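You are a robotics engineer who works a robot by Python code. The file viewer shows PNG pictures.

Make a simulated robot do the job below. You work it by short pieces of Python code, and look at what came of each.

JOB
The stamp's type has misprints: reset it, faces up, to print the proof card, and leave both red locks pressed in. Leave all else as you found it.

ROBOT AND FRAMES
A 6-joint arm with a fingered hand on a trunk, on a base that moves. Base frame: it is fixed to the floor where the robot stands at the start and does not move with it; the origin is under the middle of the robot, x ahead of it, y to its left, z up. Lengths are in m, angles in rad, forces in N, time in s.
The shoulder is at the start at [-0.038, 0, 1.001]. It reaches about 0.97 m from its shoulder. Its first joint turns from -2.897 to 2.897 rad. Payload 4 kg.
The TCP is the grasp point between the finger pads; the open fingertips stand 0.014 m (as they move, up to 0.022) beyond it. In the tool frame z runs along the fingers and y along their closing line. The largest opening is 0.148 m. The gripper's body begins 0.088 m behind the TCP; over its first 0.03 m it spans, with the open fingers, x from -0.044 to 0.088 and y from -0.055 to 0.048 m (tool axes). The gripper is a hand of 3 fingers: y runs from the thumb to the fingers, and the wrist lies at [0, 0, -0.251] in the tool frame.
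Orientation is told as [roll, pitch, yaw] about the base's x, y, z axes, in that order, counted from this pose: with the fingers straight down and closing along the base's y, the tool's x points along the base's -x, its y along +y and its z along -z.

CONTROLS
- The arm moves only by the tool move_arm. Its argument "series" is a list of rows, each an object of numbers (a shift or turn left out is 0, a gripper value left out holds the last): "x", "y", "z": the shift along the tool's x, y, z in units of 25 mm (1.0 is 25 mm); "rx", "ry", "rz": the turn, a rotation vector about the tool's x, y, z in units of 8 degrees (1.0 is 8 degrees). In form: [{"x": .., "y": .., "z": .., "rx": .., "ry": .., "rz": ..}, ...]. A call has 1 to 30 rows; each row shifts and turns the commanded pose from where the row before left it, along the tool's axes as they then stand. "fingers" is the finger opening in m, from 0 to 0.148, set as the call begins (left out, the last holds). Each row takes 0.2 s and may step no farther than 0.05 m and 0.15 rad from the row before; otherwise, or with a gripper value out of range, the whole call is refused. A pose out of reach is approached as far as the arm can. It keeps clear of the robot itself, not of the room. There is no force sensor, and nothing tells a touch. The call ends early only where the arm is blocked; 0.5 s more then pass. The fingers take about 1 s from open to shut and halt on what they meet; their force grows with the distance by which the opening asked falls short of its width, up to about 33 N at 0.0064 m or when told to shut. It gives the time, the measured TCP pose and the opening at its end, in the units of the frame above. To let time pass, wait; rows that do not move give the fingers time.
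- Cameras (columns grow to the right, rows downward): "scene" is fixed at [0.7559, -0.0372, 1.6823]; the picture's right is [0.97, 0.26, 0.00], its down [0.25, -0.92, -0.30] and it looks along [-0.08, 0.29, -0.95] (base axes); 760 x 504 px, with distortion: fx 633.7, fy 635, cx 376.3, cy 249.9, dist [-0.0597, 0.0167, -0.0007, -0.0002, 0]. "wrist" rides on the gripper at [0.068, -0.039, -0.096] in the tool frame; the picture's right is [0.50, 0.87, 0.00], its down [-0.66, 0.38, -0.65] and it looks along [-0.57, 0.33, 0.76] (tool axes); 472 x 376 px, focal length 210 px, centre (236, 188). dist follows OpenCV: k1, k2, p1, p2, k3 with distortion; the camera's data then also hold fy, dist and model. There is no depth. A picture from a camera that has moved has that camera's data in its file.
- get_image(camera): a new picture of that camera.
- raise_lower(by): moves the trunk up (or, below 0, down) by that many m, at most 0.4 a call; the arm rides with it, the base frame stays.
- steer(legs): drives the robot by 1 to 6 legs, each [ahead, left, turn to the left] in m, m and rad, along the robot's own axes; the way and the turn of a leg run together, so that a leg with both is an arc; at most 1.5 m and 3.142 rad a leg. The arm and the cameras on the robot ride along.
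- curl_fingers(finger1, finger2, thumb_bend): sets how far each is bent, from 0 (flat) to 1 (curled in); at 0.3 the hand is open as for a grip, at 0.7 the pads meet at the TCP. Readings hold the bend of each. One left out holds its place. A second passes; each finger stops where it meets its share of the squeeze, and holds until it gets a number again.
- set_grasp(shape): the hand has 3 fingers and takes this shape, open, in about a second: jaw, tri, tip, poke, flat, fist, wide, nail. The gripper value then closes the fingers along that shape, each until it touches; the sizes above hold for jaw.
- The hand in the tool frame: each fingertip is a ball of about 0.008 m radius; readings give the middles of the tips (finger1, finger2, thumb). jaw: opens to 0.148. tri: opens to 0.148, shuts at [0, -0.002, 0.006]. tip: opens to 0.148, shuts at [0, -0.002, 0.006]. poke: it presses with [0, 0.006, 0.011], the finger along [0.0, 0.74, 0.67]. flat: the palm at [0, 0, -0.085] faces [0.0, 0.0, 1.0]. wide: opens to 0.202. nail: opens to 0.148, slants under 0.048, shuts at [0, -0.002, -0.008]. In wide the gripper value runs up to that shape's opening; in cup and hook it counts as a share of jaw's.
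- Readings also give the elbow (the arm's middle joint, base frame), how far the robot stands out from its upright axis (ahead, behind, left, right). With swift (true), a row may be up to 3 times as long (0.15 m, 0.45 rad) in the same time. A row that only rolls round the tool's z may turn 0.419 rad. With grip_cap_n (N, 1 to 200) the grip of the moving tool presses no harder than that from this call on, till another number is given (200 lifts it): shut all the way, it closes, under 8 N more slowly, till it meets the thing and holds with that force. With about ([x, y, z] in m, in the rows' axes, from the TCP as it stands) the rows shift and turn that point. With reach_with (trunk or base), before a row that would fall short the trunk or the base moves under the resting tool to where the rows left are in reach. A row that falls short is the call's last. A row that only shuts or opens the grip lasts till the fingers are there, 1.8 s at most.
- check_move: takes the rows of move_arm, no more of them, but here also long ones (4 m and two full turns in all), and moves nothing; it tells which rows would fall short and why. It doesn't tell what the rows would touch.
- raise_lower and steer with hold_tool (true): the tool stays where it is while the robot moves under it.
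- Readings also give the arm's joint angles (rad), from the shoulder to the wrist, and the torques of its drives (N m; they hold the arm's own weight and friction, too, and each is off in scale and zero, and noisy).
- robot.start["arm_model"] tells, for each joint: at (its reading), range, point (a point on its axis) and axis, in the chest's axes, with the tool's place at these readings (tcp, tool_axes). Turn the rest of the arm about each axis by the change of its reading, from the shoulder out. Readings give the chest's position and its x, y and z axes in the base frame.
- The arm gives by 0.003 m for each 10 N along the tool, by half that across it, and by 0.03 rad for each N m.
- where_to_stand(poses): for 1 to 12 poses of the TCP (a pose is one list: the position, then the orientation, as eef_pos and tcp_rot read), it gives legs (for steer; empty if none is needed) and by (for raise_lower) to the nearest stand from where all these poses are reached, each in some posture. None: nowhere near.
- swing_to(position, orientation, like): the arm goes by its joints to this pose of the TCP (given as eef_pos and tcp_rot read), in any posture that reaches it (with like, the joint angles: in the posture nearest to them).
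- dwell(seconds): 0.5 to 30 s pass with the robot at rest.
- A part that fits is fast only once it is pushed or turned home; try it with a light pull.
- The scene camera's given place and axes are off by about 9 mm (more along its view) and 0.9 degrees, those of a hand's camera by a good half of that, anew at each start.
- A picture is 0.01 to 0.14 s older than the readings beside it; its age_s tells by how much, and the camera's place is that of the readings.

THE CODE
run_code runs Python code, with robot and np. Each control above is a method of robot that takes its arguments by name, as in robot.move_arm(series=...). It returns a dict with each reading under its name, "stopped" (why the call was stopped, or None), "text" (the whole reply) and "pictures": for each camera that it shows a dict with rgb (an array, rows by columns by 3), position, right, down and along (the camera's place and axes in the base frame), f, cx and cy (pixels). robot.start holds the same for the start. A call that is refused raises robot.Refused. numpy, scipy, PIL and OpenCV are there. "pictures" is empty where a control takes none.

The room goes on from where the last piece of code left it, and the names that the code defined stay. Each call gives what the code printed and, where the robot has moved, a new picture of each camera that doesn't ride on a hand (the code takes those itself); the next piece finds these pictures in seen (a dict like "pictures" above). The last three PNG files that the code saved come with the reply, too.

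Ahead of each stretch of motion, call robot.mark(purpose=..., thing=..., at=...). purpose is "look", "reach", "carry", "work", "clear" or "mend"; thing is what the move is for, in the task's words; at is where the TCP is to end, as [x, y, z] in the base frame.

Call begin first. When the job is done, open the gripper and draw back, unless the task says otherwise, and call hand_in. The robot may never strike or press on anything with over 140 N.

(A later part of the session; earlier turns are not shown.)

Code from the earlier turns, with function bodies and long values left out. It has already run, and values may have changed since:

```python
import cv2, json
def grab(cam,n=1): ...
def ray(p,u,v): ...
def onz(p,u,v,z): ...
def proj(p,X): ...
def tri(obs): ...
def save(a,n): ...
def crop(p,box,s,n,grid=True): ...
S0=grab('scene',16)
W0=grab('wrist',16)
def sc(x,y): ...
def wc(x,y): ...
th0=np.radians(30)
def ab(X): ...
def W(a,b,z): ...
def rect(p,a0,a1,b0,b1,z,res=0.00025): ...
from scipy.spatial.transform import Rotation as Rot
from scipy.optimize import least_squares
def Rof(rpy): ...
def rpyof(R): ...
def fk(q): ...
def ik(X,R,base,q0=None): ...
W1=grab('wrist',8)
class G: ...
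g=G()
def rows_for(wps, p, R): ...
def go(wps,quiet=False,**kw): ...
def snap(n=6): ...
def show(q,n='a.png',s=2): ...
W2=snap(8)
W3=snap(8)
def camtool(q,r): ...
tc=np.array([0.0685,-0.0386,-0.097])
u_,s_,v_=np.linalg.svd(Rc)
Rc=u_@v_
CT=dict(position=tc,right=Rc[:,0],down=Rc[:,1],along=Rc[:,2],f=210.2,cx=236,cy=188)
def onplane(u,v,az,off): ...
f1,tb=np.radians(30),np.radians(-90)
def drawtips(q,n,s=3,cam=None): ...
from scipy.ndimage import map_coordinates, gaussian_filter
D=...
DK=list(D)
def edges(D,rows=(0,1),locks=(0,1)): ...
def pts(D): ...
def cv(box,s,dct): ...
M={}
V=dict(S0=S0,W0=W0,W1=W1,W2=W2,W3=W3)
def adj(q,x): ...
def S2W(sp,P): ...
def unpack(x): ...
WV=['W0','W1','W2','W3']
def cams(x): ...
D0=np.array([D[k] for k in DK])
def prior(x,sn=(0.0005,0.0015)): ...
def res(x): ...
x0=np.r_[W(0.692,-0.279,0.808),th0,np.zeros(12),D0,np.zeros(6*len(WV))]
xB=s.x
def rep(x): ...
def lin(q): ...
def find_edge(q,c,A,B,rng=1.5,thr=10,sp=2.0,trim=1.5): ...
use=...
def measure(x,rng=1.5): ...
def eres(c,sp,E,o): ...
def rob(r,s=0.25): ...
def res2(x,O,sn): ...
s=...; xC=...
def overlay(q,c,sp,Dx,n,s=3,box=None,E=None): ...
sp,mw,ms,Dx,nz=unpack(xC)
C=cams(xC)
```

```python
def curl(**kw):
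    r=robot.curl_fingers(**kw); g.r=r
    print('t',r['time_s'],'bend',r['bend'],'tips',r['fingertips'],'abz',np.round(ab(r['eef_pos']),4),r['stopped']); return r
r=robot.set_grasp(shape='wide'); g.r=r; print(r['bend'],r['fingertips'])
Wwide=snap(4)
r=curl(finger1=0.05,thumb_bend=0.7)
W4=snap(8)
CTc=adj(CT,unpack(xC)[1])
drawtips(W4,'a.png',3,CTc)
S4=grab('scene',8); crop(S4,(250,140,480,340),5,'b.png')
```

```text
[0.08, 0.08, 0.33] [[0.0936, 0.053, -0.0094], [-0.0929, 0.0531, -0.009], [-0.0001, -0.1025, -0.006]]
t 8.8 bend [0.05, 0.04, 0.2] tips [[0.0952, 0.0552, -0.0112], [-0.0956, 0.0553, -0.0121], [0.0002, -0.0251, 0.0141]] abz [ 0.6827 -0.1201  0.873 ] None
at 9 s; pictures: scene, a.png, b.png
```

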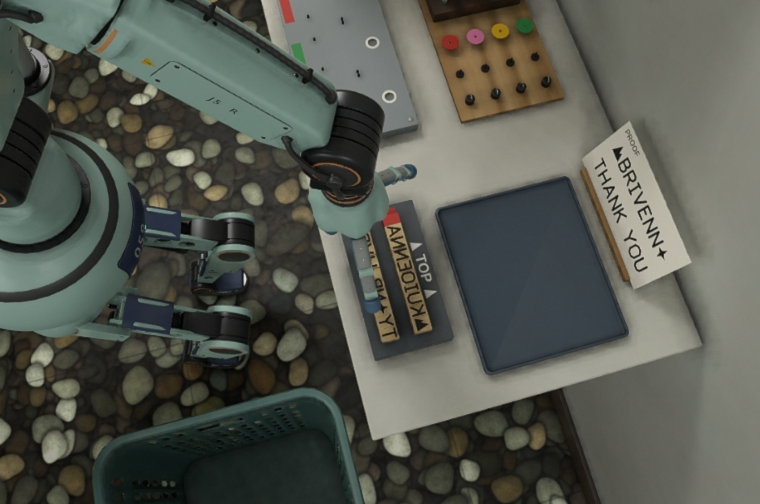

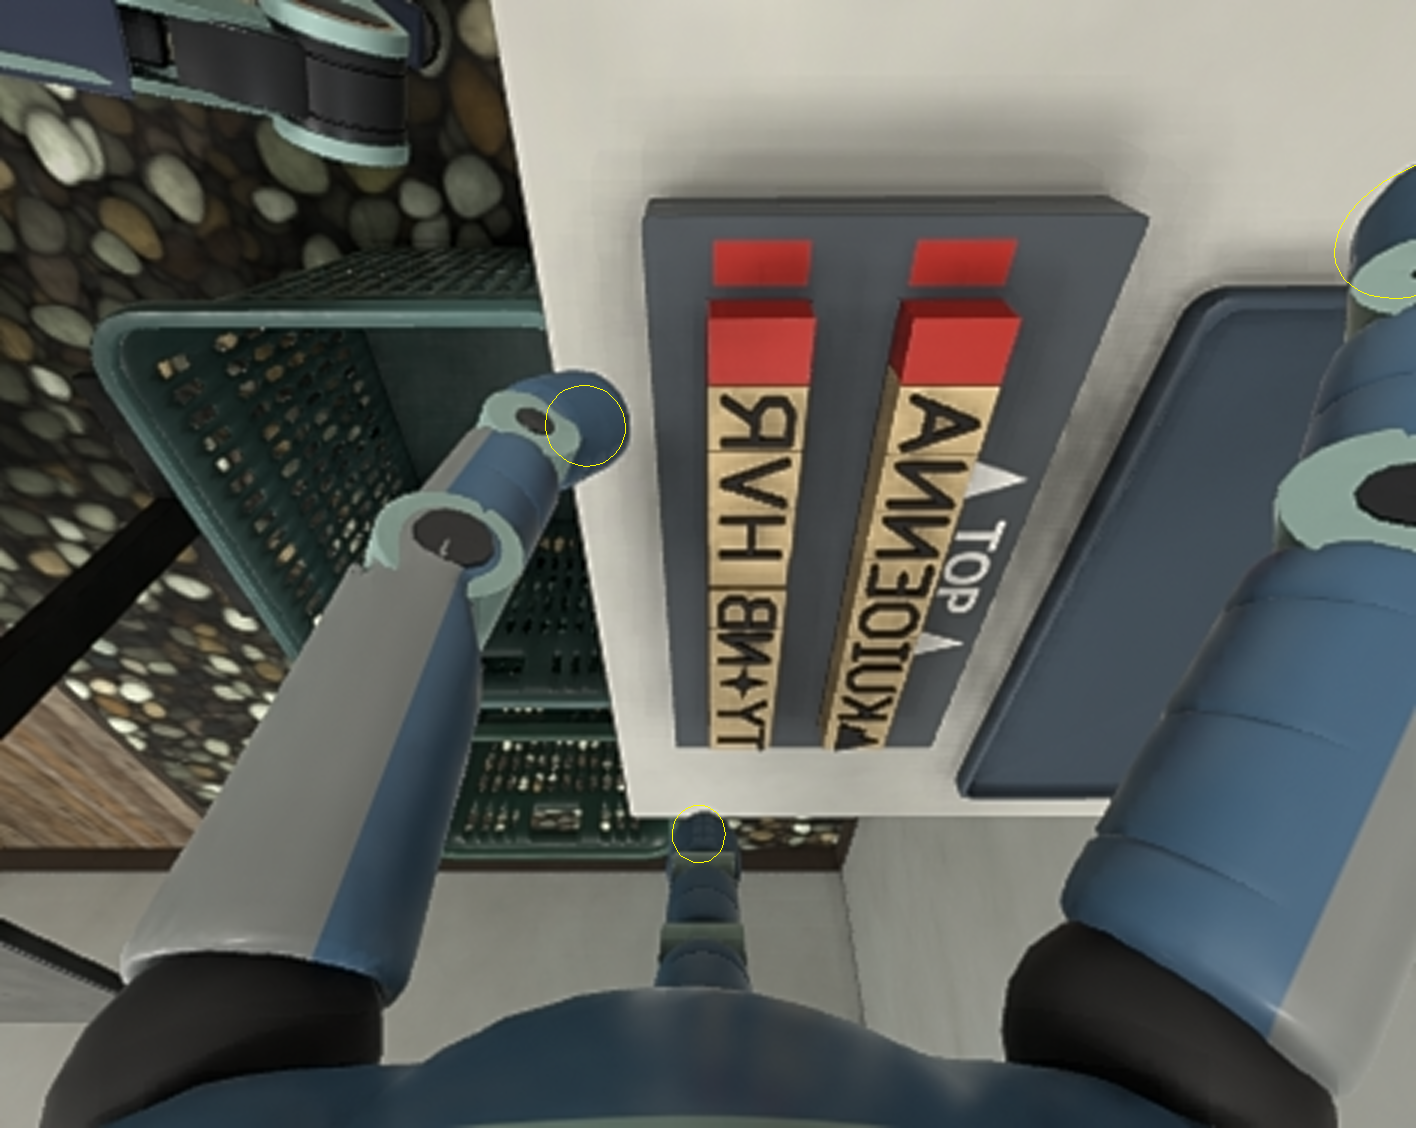

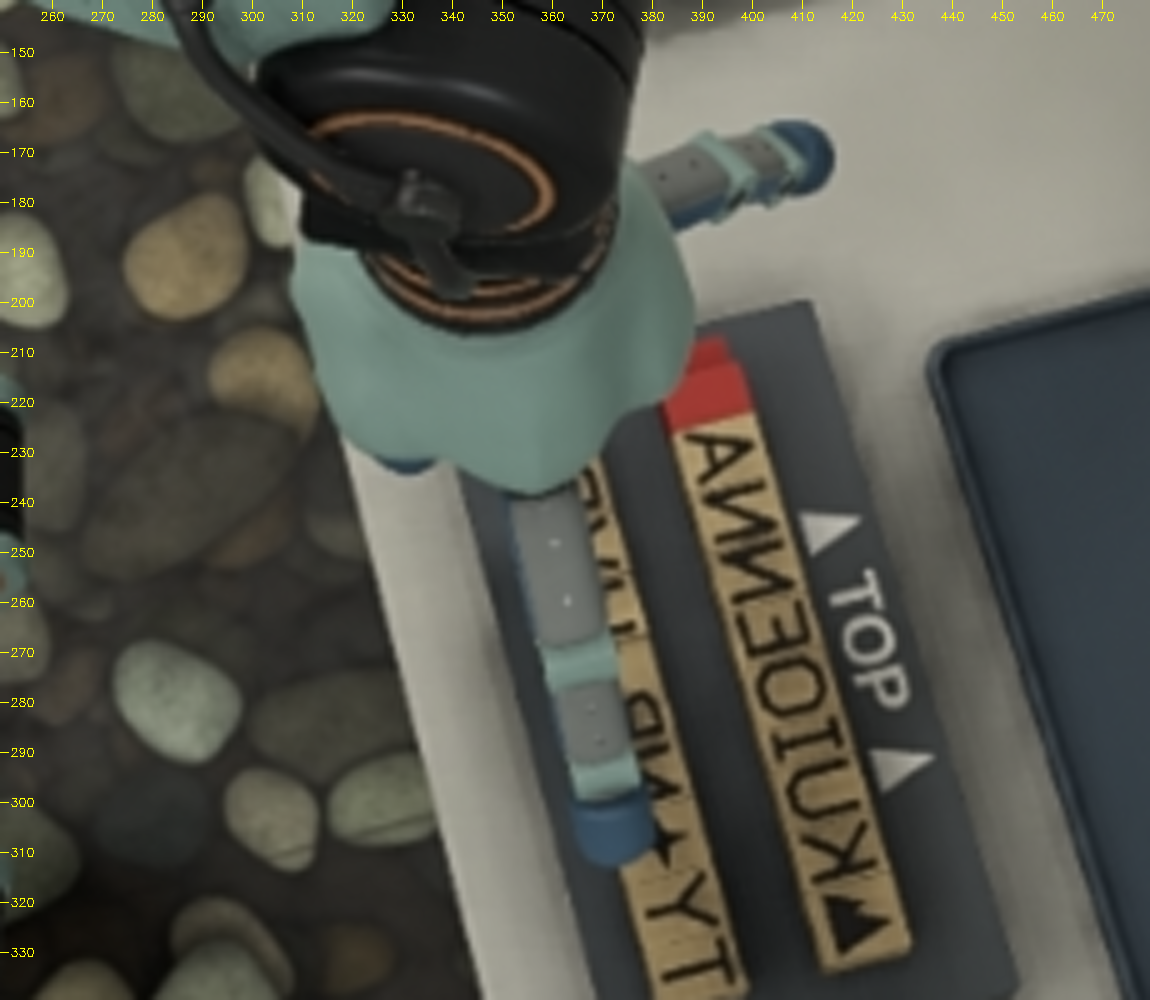

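```python
W4b=snap(4); print(np.abs(W4b['rgb']-W4['rgb']).mean()); print(g.r['text'])
def onplane(u,v,az,off,cam=None):
    cam=cam or CTc
    e=np.array([np.cos(az),np.sin(az),0]); n=np.array([np.sin(az),-np.cos(az),0])
    if n@tc<0: n=-n
    o,d=ray(cam,u,v); t=(off-o@n)/(d@n); X=o+t*d; return np.round([X@e,X[2]],4)
for off in (0.008,0.009,0.010):
  print('off',off)
  for n,az,s,dip,pip,tip in [('open f1',f1,2,(789,207),(828,325),(0.082,0.006)),('open th',tb,2,(132,209),(98,322),(0.0825,0.006)),('jaw f1',f1,2.5,(816,321),(959,409),(0.040,0.006)),('jaw th',tb,2.5,(356,343),(153,404),(0.05,0.006)),('now th',tb,3,(535,421),(453,538),(0.025,0.014))]:
    d=onplane(dip[0]/s-.5,dip[1]/s-.5,az,off); p=onplane(pip[0]/s-.5,pip[1]/s-.5,az,off+0.001); t=np.array(tip)
    an=lambda a,b: (round(np.degrees(np.arctan2(a[0]-b[0],b[1]-a[1])),0),round(np.linalg.norm(a-b),4))
    print(n,'pip',p,'dip',d,'mid',an(p,d),'dist',an(d,t))
drawtips(Wwide,'a.png',2,CTc); drawtips(W3,'b.png',2,CTc); drawtips(W2,'c.png',2,CTc)
```

```text
4.835852
time_s: 8.8
eef_pos: [0.6513, 0.2374, 0.873]
tcp_rot: [-0.003, -0.004, -1.572]
gripper_width: 0.1107
shape: fingers
bend: [0.05, 0.04, 0.2]
fingertips: [[0.0952, 0.0552, -0.0112], [-0.0956, 0.0553, -0.0121], [0.0002, -0.0251, 0.0141]]
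joint angles: [0.154, 0.164, 0.0, 1.984, 0.037, 0.805, 0.093]
joint torques: [1.76, -10.41, 0.16, -5.78, -0.03, -0.21, 0.18]
elbow: [0.382, 0.2139, 1.3375]
trunk travel left (down, up): [-0.15, 0.167]
robot x, y, heading: [0.2519, 0.1925, 0.266]
stands out: [0.489, 0.316, 0.341, 0.26]
chest position: [0.1867, 0.1748, 1.0067]
chest axes: [[0.9459, 0.2586, -0.196], [-0.2637, 0.9646, 0.0], [0.1891, 0.0517, 0.9806]]
off 0.008
open f1 pip [ 0.0683 -0.0502] dip [ 0.0799 -0.0171] mid (np.float64(-19.0), np.float64(0.0351)) dist (np.float64(-5.0), np.float64(0.0232))
open th pip [ 0.0665 -0.0476] dip [ 0.0788 -0.0159] mid (np.float64(-21.0), np.float64(0.034)) dist (np.float64(-10.0), np.float64(0.0222))
jaw f1 pip [ 0.0621 -0.0463] dip [ 0.0549 -0.0126] mid (np.float64(12.0), np.float64(0.0345)) dist (np.float64(39.0), np.float64(0.0238))
jaw th pip [ 0.064  -0.0462] dip [ 0.0492 -0.015 ] mid (np.float64(25.0), np.float64(0.0345)) dist (np.float64(-2.0), np.float64(0.021))
now th pip [ 0.0384 -0.0392] dip [ 0.0347 -0.0047] mid (np.float64(6.0), np.float64(0.0347)) dist (np.float64(27.0), np.float64(0.0211))
off 0.009
open f1 pip [ 0.0678 -0.0511] dip [ 0.0793 -0.0186] mid (np.float64(-19.0), np.float64(0.0345)) dist (np.float64(-6.0), np.float64(0.0247))
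open th pip [ 0.0659 -0.0485] dip [ 0.078  -0.0173] mid (np.float64(-21.0), np.float64(0.0335)) dist (np.float64(-11.0), np.float64(0.0237))
jaw f1 pip [ 0.0618 -0.0473] dip [ 0.0547 -0.0142] mid (np.float64(12.0), np.float64(0.0339)) dist (np.float64(36.0), np.float64(0.025))
jaw th pip [ 0.0636 -0.0471] dip [ 0.049  -0.0165] mid (np.float64(26.0), np.float64(0.0339)) dist (np.float64(-3.0), np.float64(0.0225))
now th pip [ 0.0384 -0.0403] dip [ 0.0347 -0.0063] mid (np.float64(6.0), np.float64(0.0342)) dist (np.float64(26.0), np.float64(0.0225))
off 0.01
open f1 pip [ 0.0673 -0.052 ] dip [ 0.0786 -0.02  ] mid (np.float64(-19.0), np.float64(0.0339)) dist (np.float64(-7.0), np.float64(0.0262))
open th pip [ 0.0654 -0.0494] dip [ 0.0773 -0.0187] mid (np.float64(-21.0), np.float64(0.0329)) dist (np.float64(-12.0), np.float64(0.0252))
jaw f1 pip [ 0.0614 -0.0483] dip [ 0.0544 -0.0157] mid (np.float64(12.0), np.float64(0.0333)) dist (np.float64(34.0), np.float64(0.026))
jaw th pip [ 0.0631 -0.048 ] dip [ 0.0488 -0.0179] mid (np.float64(25.0), np.float64(0.0333)) dist (np.float64(-3.0), np.float64(0.0239))
now th pip [ 0.0383 -0.0413] dip [ 0.0347 -0.0079] mid (np.float64(6.0), np.float64(0.0336)) dist (np.float64(24.0), np.float64(0.024))
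at 9 s; pictures: a.png, b.png, c.png
```

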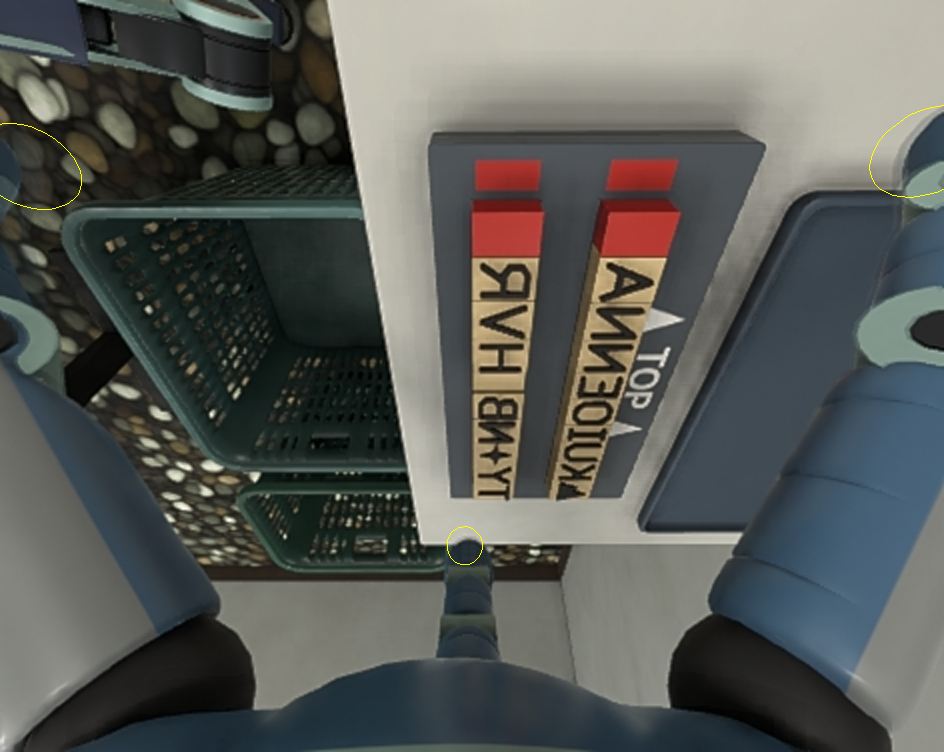

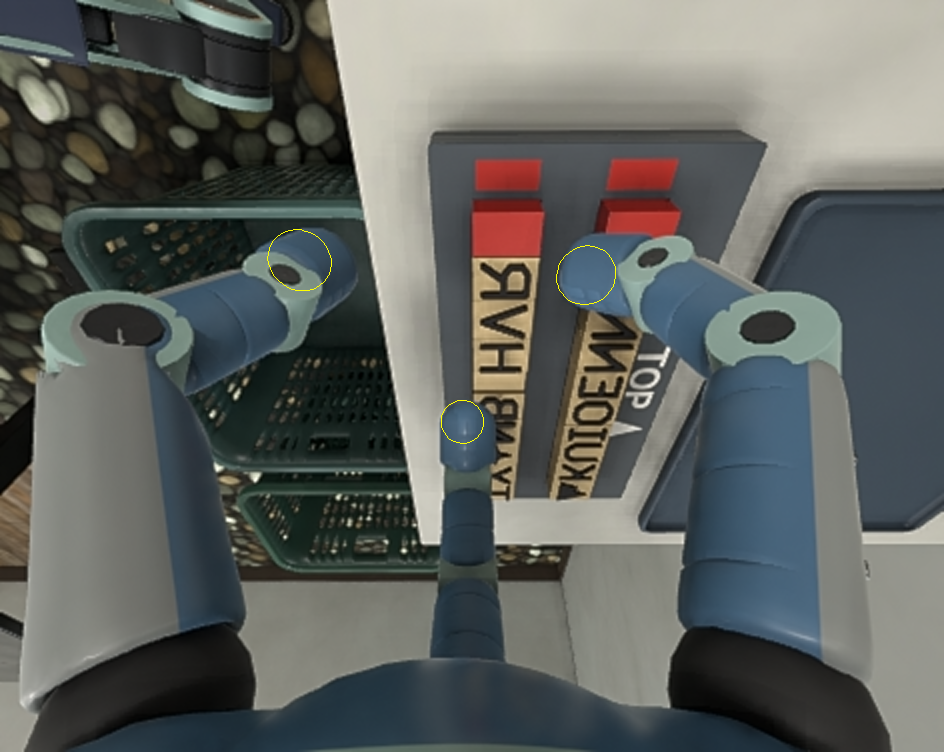

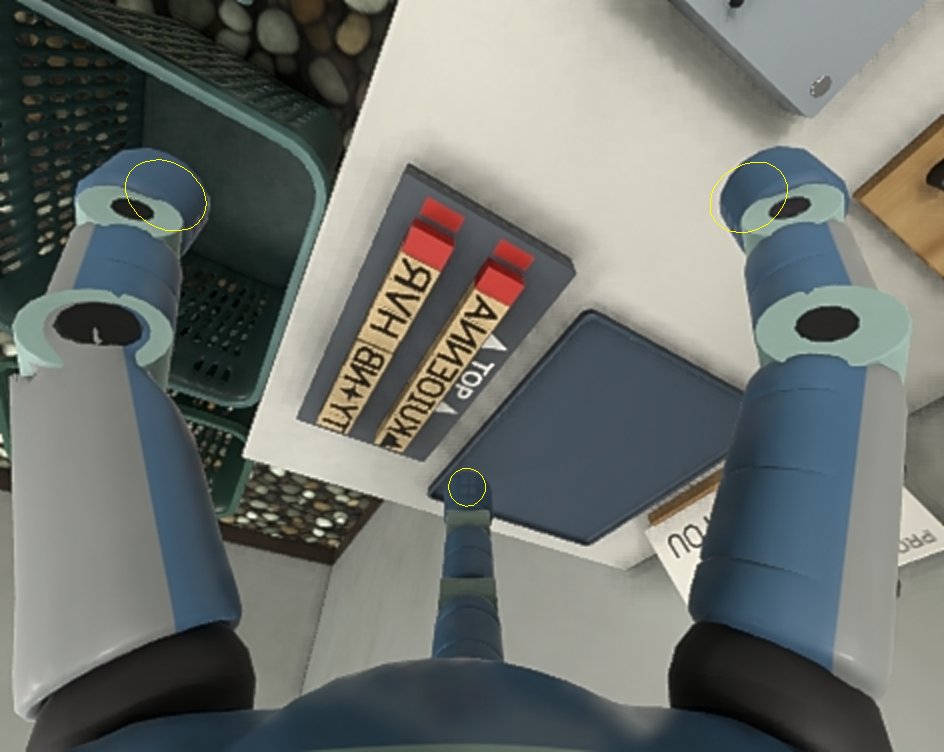

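```python
drawtips(W4b,'a.png',3,CTc)
print(W4b['position']-W4['position'], W4b['age_s'], W4['age_s'])
a=[robot.get_image(camera='wrist') for i in range(3)]
print([x['taken'] for x in a],[x['pictures']['wrist']['age_s'] for x in a],[np.abs(x['pictures']['wrist']['rgb'].astype(float)-a[0]['pictures']['wrist']['rgb']).mean() for x in a])
print([m for m in dir(robot) if not m.startswith('_')])
```

```text
[0. 0. 0.] 0.025 0.025
['', '', ''] [0.025, 0.025, 0.025] [np.float64(0.0), np.float64(1.4301241886043996), np.float64(1.5154484463276836)]
['Refused', 'start']
at 9 s; pictures: a.png
```

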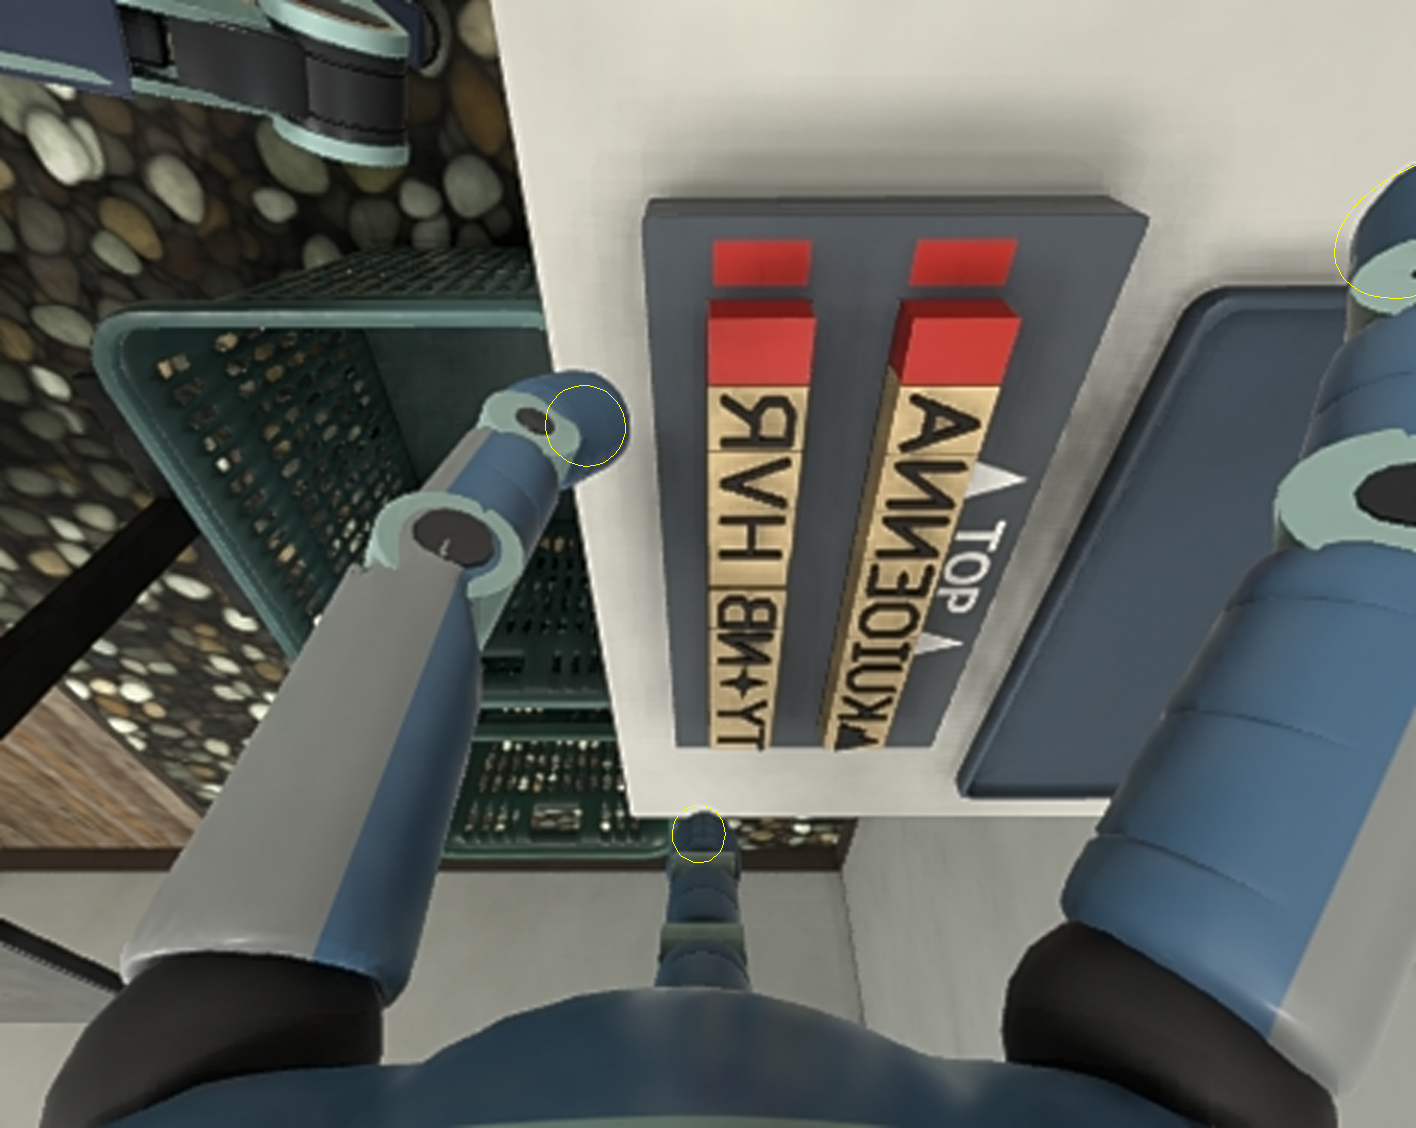

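```python
r=curl(finger1=0.57)
W5=snap(6)
drawtips(W5,'a.png',3,CTc)
```

```text
t 10.1 bend [0.5, 0.04, 0.7] tips [[0.0378, 0.0212, 0.0099], [-0.0956, 0.0553, -0.0121], [0.0007, -0.0079, 0.0061]] abz [ 0.6827 -0.1201  0.873 ] None
at 10 s; pictures: scene, a.png
```

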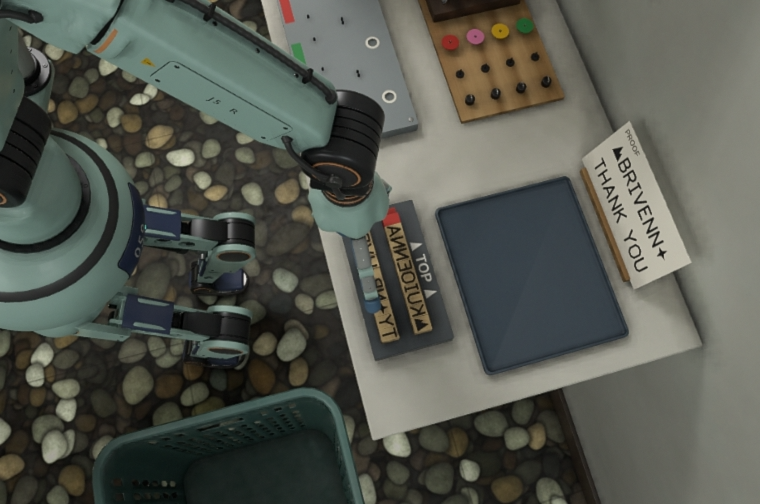

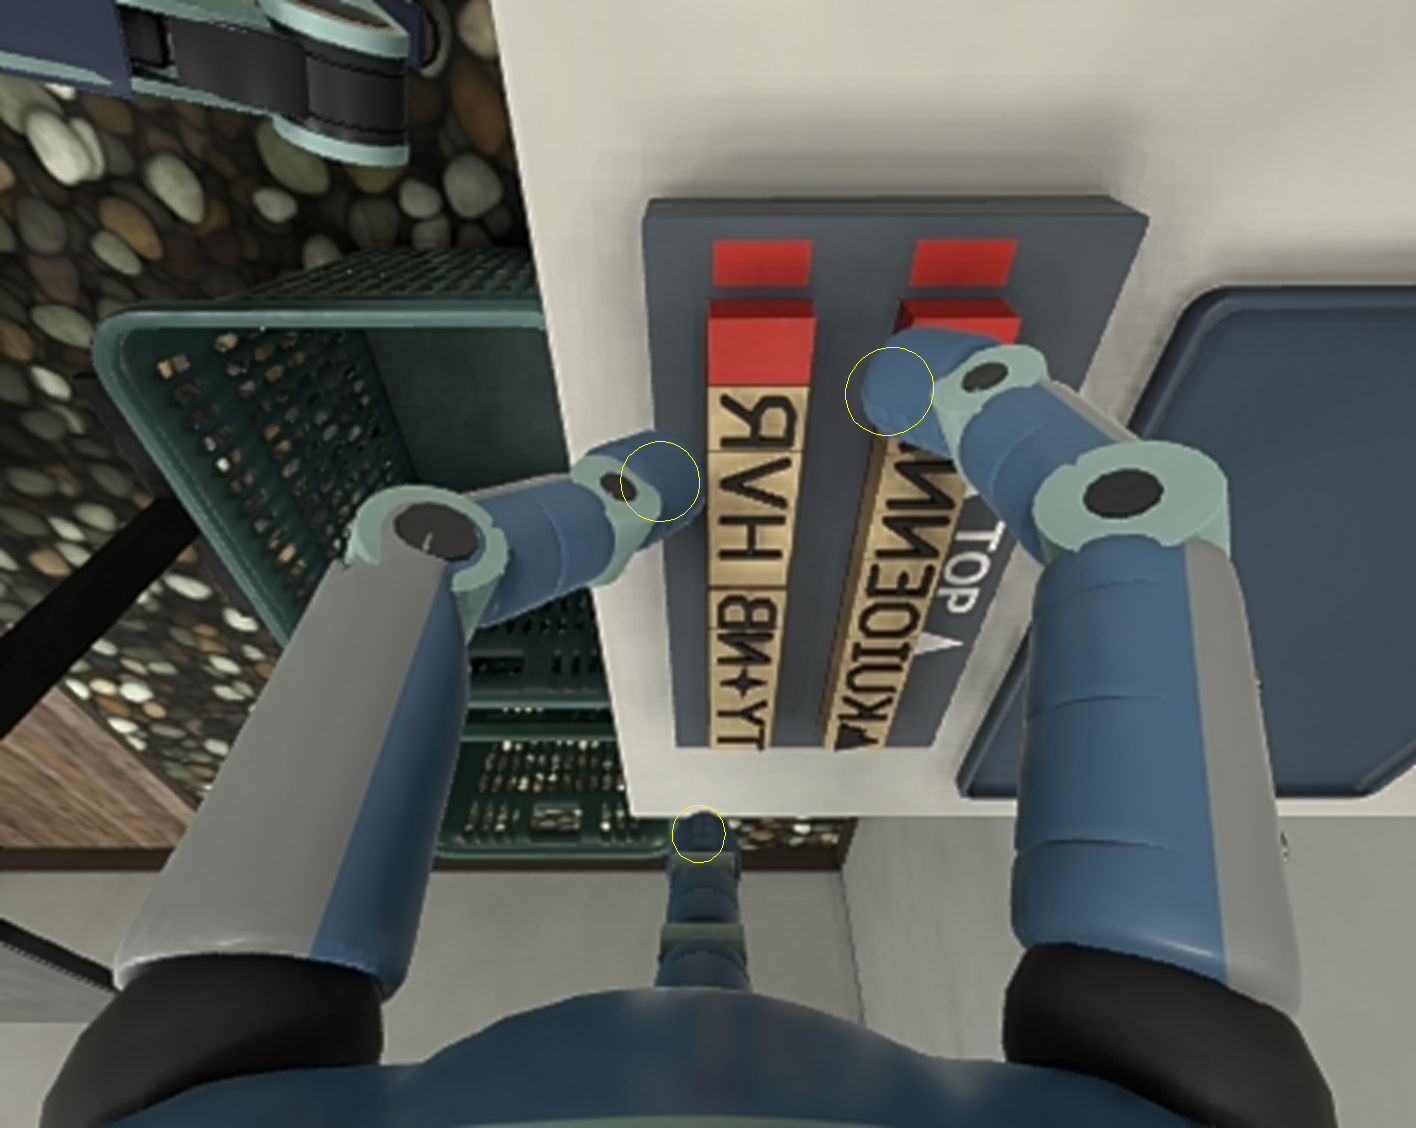

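```python
r=curl(finger1=0.59,thumb_bend=0.59)
W6=snap(8)
drawtips(W6,'a.png',3,CTc)
crop(W6,(130,90,340,210),6,'b.png')
```

```text
t 11.0 bend [0.59, 0.04, 0.59] tips [[0.0255, 0.014, 0.006], [-0.0956, 0.0553, -0.0121], [0.0002, -0.0284, 0.0062]] abz [ 0.6827 -0.1201  0.873 ] None
at 11 s; pictures: scene, a.png, b.png
```

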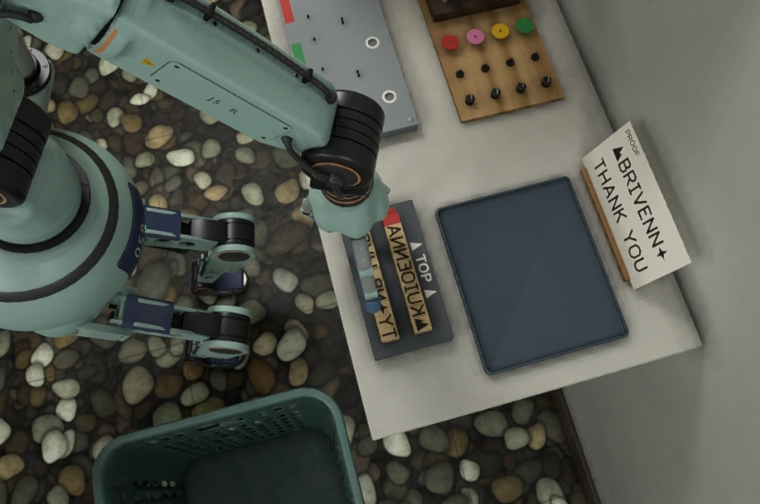

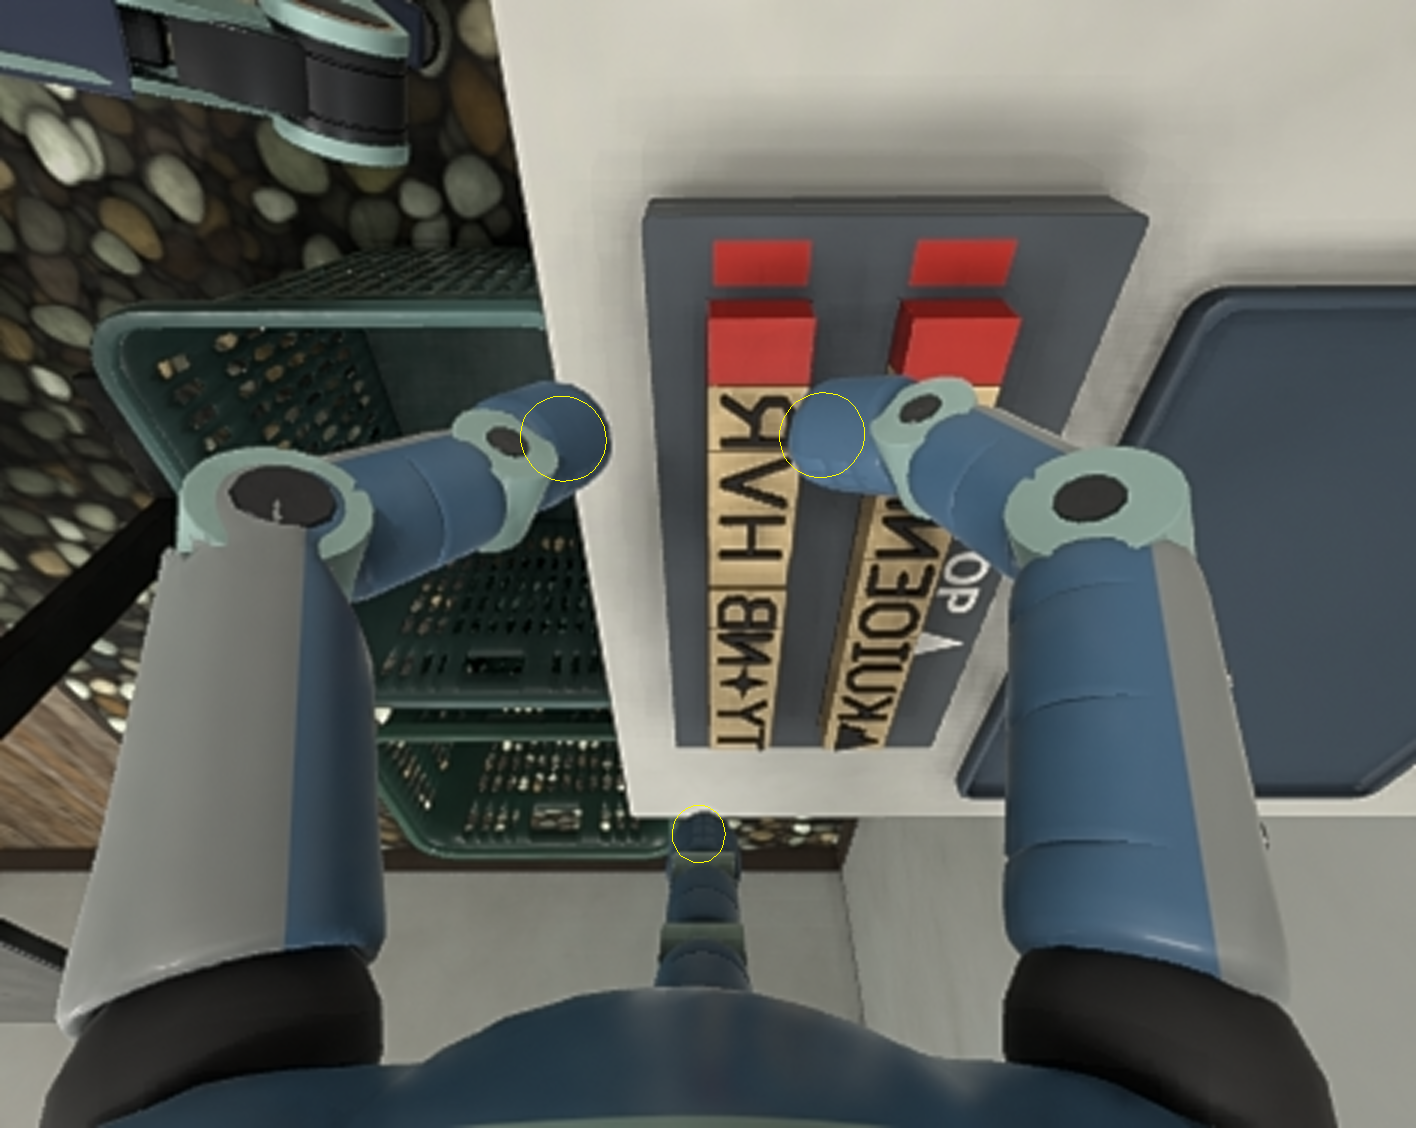

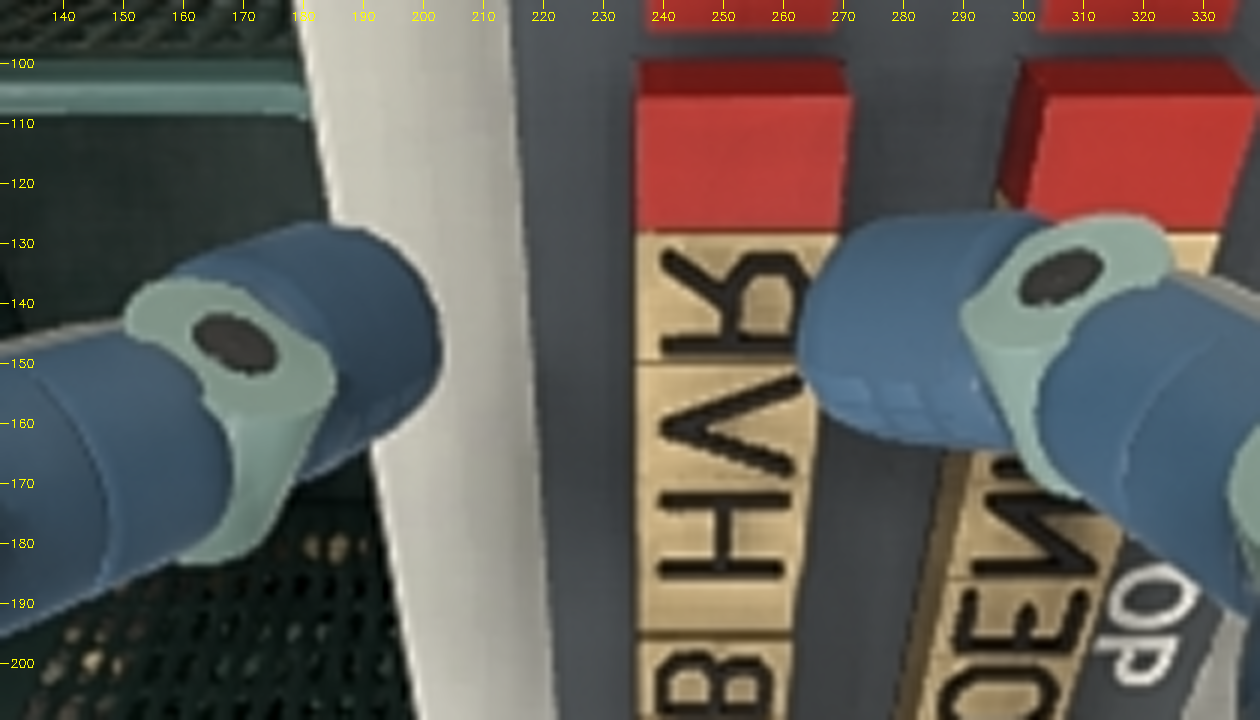

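```python
use['W3']='bu0 bu1 bv0 bv1 Bv1 r0-1 r01 r1-1 r11 l0a l1a l0b l1b l0f l1f l0-1 l01 l1-1 l11 p0a p0b p1a p1b p0-1 p01 p1-1 p11'
V['W3']=W4
x=xC.copy()
for it in range(3):
    O=measure(x); s=least_squares(res2,x,args=(O,(0.0006,0.0018)),x_scale=0.001,max_nfev=30); x=s.x
rep(x); xC=x.copy(); sp,mw,ms,Dx,nz=unpack(x); CTc=adj(CT,mw)
for off in (0.009,):
  for n,az,dip,pip,tip in [('f1',f1,(306.2,135.7),(363,165.3),(0.029,0.006)),('th',tb,(168.5,146.7),(93.7,164.5),(0.0284,0.0062)),('th.7',tb,(205.8,161.8),(144.2,176.8),(0.008,0.0061))]:
    d=onplane(*dip,az,off); p=onplane(*pip,az,off+0.001); t=np.array(tip)
    print(n,'pip',p,'dip',d,'mid',an(p,d),'dist',an(d,t))
for q in (W3,W4,W5,W6): print(np.round(q['position'],4),np.round(q['along'],4),q['r']['eef_pos'],q['r']['tcp_rot'])
print(g.p,rpyof(g.R))
drawtips(W6,'a.png',3,CTc)
```

```text
stamp [ 0.6973 -0.2708  0.8195] 30.059335096624867
mw [  2.18   3.51  -1.17 -15.22   1.93   2.55]
ms [ 7.17 -0.82 13.08 11.57 -3.25 -0.24]
{'ub0': np.float64(-26.97), 'ub1': np.float64(84.88), 'vb0': np.float64(-17.75), 'vb1': np.float64(192.23), 'hb': np.float64(17.84), 'du': np.float64(45.91), 'L': np.float64(24.2), 'p': np.float64(17.56), 'hs': np.float64(11.91), 'Ll': np.float64(24.16), 'wl': np.float64(16.41), 'hl': np.float64(11.67), 'Lp': np.float64(22.27), 'vp0': np.float64(177.7), 'vp1': np.float64(187.42)}
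[[-0.08 -0.07 -0.08  0.11 -0.37  0.49]
 [-0.2   0.1   0.31 -0.5  -0.2  -0.07]
 [ 0.39 -0.48 -1.06  1.32  1.09  1.2 ]
 [-0.06  0.53  0.8  -1.94 -0.39 -1.46]]
f1 pip [ 0.0568 -0.0448] dip [ 0.046  -0.0128] mid (np.float64(19.0), np.float64(0.0338)) dist (np.float64(42.0), np.float64(0.0253))
th pip [ 0.056  -0.0434] dip [ 0.0374 -0.0149] mid (np.float64(33.0), np.float64(0.034)) dist (np.float64(23.0), np.float64(0.0229))
th.7 pip [ 0.0406 -0.0403] dip [ 0.0187 -0.0136] mid (np.float64(39.0), np.float64(0.0345)) dist (np.float64(29.0), np.float64(0.0224))
[0.6125 0.3065 0.97  ] [ 0.3217 -0.5695 -0.7565] [0.6514, 0.2372, 0.8728] [-0.006, -0.004, -1.575]
[0.6124 0.3067 0.9701] [ 0.3224 -0.5692 -0.7564] [0.6513, 0.2374, 0.873] [-0.003, -0.004, -1.572]
[0.6124 0.3066 0.9701] [ 0.3224 -0.5692 -0.7564] [0.6513, 0.2374, 0.873] [-0.003, -0.004, -1.572]
[0.6124 0.3067 0.9701] [ 0.3224 -0.5692 -0.7564] [0.6513, 0.2374, 0.873] [-0.003, -0.004, -1.572]
[0.65249535 0.2358449  0.872     ] [ 0.          0.         -1.57079633]
at 11 s; pictures: a.png
```

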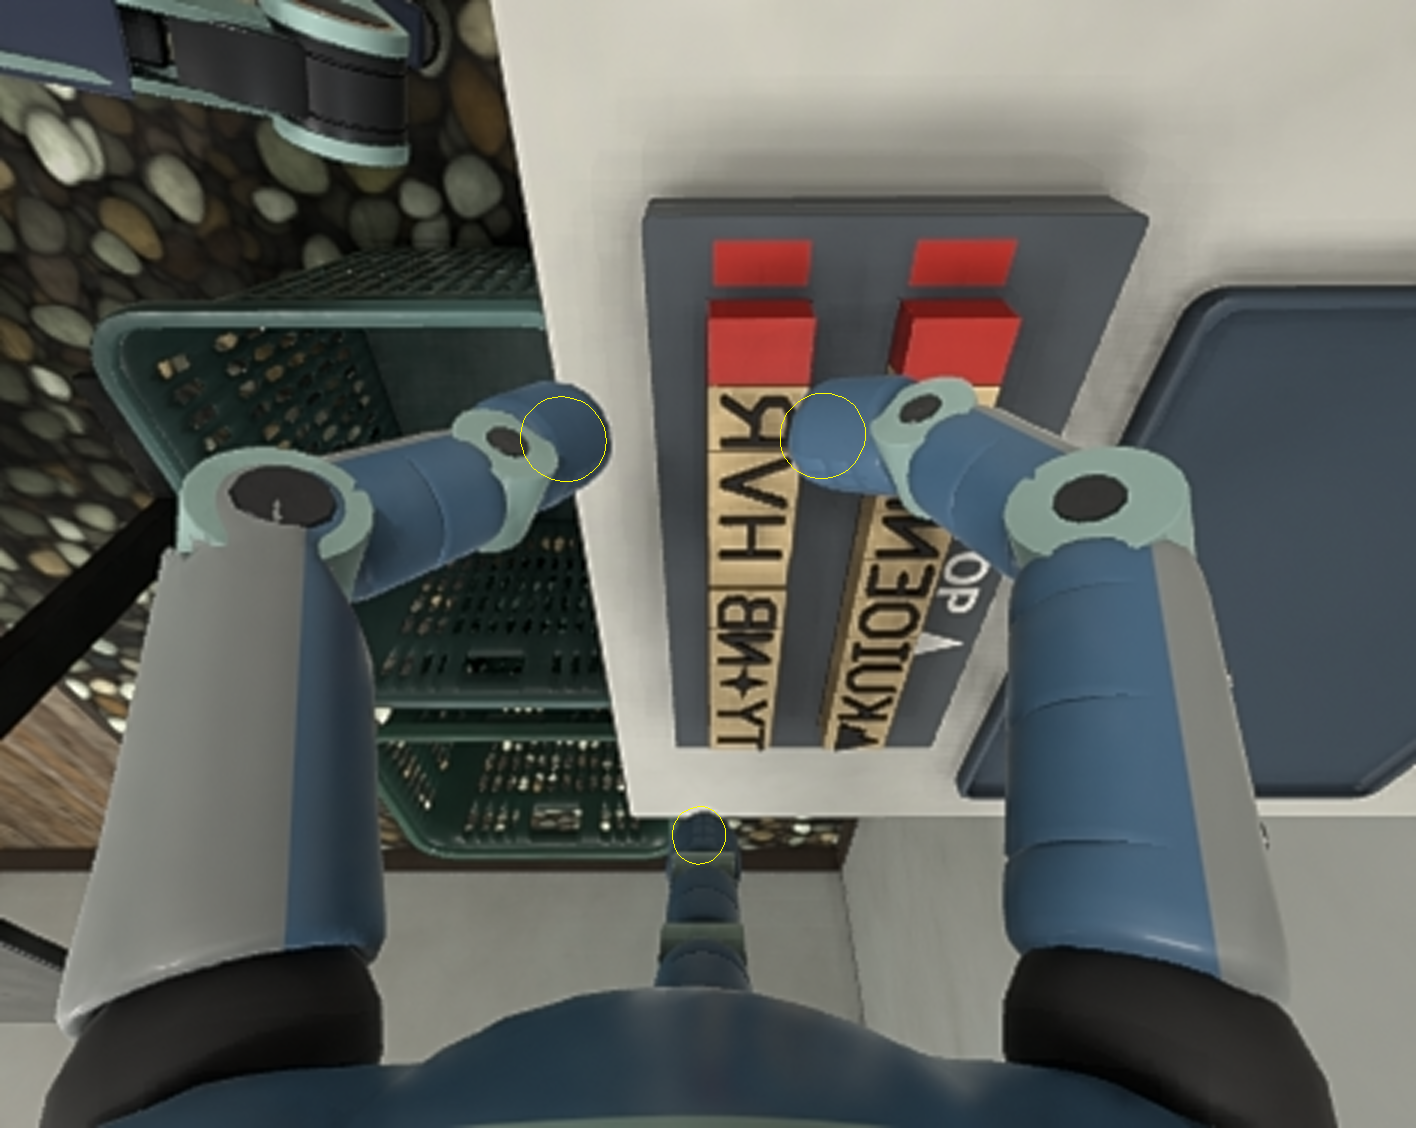

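```python
def ballext(cam,t,rho):
    t=np.array(t); d=t-cam['position']; Dn=np.linalg.norm(d); d=d/Dn
    e1=np.cross(d,[0,0,1.]); e1/=np.linalg.norm(e1); e2=np.cross(d,e1); ph=np.linspace(0,2*np.pi,181)
    uv=proj(cam,t+rho*(np.cos(ph)[:,None]*e1+np.sin(ph)[:,None]*e2))
    return uv[:,0].min(),uv[:,0].max(),uv[:,1].min(),proj(cam,t)[0]
def fres(mw,rho=0.0082):
    c=adj(CT,mw); o=[]
    f=ballext(c,[0.0251,0.0145,0.006],rho); t=ballext(c,[0,-0.0284,0.006],rho)
    o+=[((f[0]+t[1])/2-232.75)/0.4,((f[0]-t[1])-59.1)/1.2,(f[3][1]-147)/1.3,(t[3][1]-148)/1.3]
    o+=[(ballext(c,[0,-0.0251,0.0141],rho)[1]-209.2)/1.2,(ballext(c,[0,-0.008,0.006],rho)[1]-234.2)/1.2]
    f=ballext(c,[0.071,0.041,0.006],rho); t=ballext(c,[0,-0.082,0.006],rho)
    o+=[((f[0]+t[1])/2-231.25)/1.0,((f[0]-t[1])-256.5)/4]
    f=ballext(c,[-0.071,0.041,0.006],rho); o+=[(f[3][0]-233.5)/0.5,(f[2]-235.5)/0.9]
    f=ballext(c,[-0.0956,0.0552,-0.0118],rho); o+=[(f[3][0]-234.2)/0.5,(f[2]-269.5)/0.9]
    return np.array(o)
print(np.round(fres(mw),1))
def res3(x,O,sn): return np.r_[res2(x,O,sn),fres(x[4:10])]
x=xC.copy()
for it in range(2):
    O=measure(x); s=least_squares(res3,x,args=(O,(0.0006,0.0018)),x_scale=0.001,max_nfev=30); x=s.x
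rep(x); xC=x.copy(); sp,mw,ms,Dx,nz=unpack(x); CTc=adj(CT,mw); print(np.round(fres(mw),1),s.cost)
cov=np.linalg.inv(s.jac.T@s.jac); print('sd',np.round(np.sqrt(np.diag(cov))[:10]*1000,2))
# tool pose in the stamp frame (u across rows, v along rows, w up from the stamp's base top)
Rs=Rot.from_euler('z',sp[3]).as_matrix()
def camS(pS,RS):
    return dict(position=pS+RS@CTc['position'],right=RS@CTc['right'],down=RS@CTc['down'],along=RS@CTc['along'],f=210.2,cx=236,cy=188)
Z4=np.zeros(4)
def track(q,names,E=None,init=None,verbose=True):
    E=E or edges(Dx); r=q['r']
    p0=Rs.T@(np.array(r['eef_pos'])-sp[:3]); R0_=Rs.T@Rof(r['tcp_rot'])
    x=np.zeros(6) if init is None else init.copy()
    mk=lambda x:(p0+x[:3],Rot.from_rotvec(x[3:]).as_matrix()@R0_)
    for rng,sc_ in((3.5,1.0),(2,0.5),(1.2,0.25)):
        c=camS(*mk(x)); o=[]
        for j,(nm,A,B) in enumerate(E):
            if nm in names.split():
                f=find_edge(q,c,A,B,rng=rng); f=[k for k in f if not masked(q,k[1])]; wgt=1/np.sqrt(max(1,len(f)/6))
                o+=[(j,t,*uv,*nr,wgt) for t,uv,nr in f]
        o=np.array(o)
        s=least_squares(lambda x:np.r_[rob(eres(camS(*mk(x)),Z4,E,o),sc_)*o[:,6],x[:3]/0.0015,x[3:]/0.004],x,x_scale=0.001); x=s.x
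    p,R=mk(x); q['pS'],q['RS'],q['cam']=p,R,camS(p,R)
    cv_=np.linalg.inv(s.jac.T@s.jac)
    if verbose: print('track n',len(o),'med',round(float(np.median(abs(eres(q['cam'],Z4,E,o)))),2),'corr',np.round(x*1000,1),'sd',np.round(np.sqrt(np.diag(cv_))*1000,1))
    return p,R
def masked(q,uv):
    if 'mask' not in q:
        a=q['rgb']; R_,G_,B_=a[...,0],a[...,1],a[...,2]
        m=((B_-R_>0.28*B_)&(B_>60))|((G_-R_>12)&(G_>B_+3)&(G_>90))
        m=cv2.morphologyEx(m.astype(np.uint8),cv2.MORPH_OPEN,np.ones((3,3),np.uint8))
        q['mask']=cv2.dilate(m,np.ones((7,7),np.uint8))>0
    return q['mask'][int(round(uv[1])),int(round(uv[0]))]
ALL=use['W3']
p,R=track(W6,ALL); print(np.round(p,4),np.round(R,3))
tips=np.array(W6['r']['fingertips']); print('tips in S',np.round(tips@R.T+p,4))
save(W6['rgb']*(1-0.6*W6['mask'][...,None]),'b.png')
drawtips(W6,'a.png',3,CTc)
```

```text
[-5.2 -1.1 -0.8 -1.1 -0.7 -1.4 -2.1 -1.4 -2.5 -2.8 -3.5 -1.9]
stamp [ 0.6962 -0.2711  0.8175] 29.932205039258122
mw [  1.08   2.55   0.76 -13.82   1.58   4.77]
ms [ 6.33  0.02 15.51 11.03 -3.03  2.01]
{'ub0': np.float64(-26.91), 'ub1': np.float64(84.78), 'vb0': np.float64(-17.46), 'vb1': np.float64(191.92), 'hb': np.float64(17.88), 'du': np.float64(45.87), 'L': np.float64(24.17), 'p': np.float64(17.53), 'hs': np.float64(11.87), 'Ll': np.float64(24.13), 'wl': np.float64(16.38), 'hl': np.float64(11.65), 'Lp': np.float64(22.26), 'vp0': np.float64(177.4), 'vp1': np.float64(187.11)}
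[[ 0.16 -0.08 -0.12  0.15  0.66  0.22]
 [-0.08 -0.16  0.03  0.29 -0.36  0.29]
 [ 0.46 -0.46 -1.05  1.04  1.16  1.25]
 [ 0.3   0.7   1.02 -2.27 -0.39 -1.49]]
[-0.6 -0.4  0.2  0.1  0.4  0.1 -0.1 -0.3  0.4 -0.6 -0.5  0.5] 101.47440525721383
sd [0.8  0.73 0.99 2.39 0.33 0.47 0.71 1.69 2.   1.96]
track n 734 med 0.11 corr [-0.3 -0.7  0.1 -1.3  2.8 -0.8] sd [0.1 0.1 0.2 1.  1.7 0.6]
[-0.0139  0.1504  0.0556] [[ 0.501  0.866 -0.007]
 [ 0.866 -0.501 -0.003]
 [-0.007 -0.005 -1.   ]]
tips in S [[ 0.0109  0.1654  0.0494]
 [-0.0138  0.04    0.0681]
 [-0.0385  0.1647  0.0495]]
at 11 s; pictures: b.png, a.png
```

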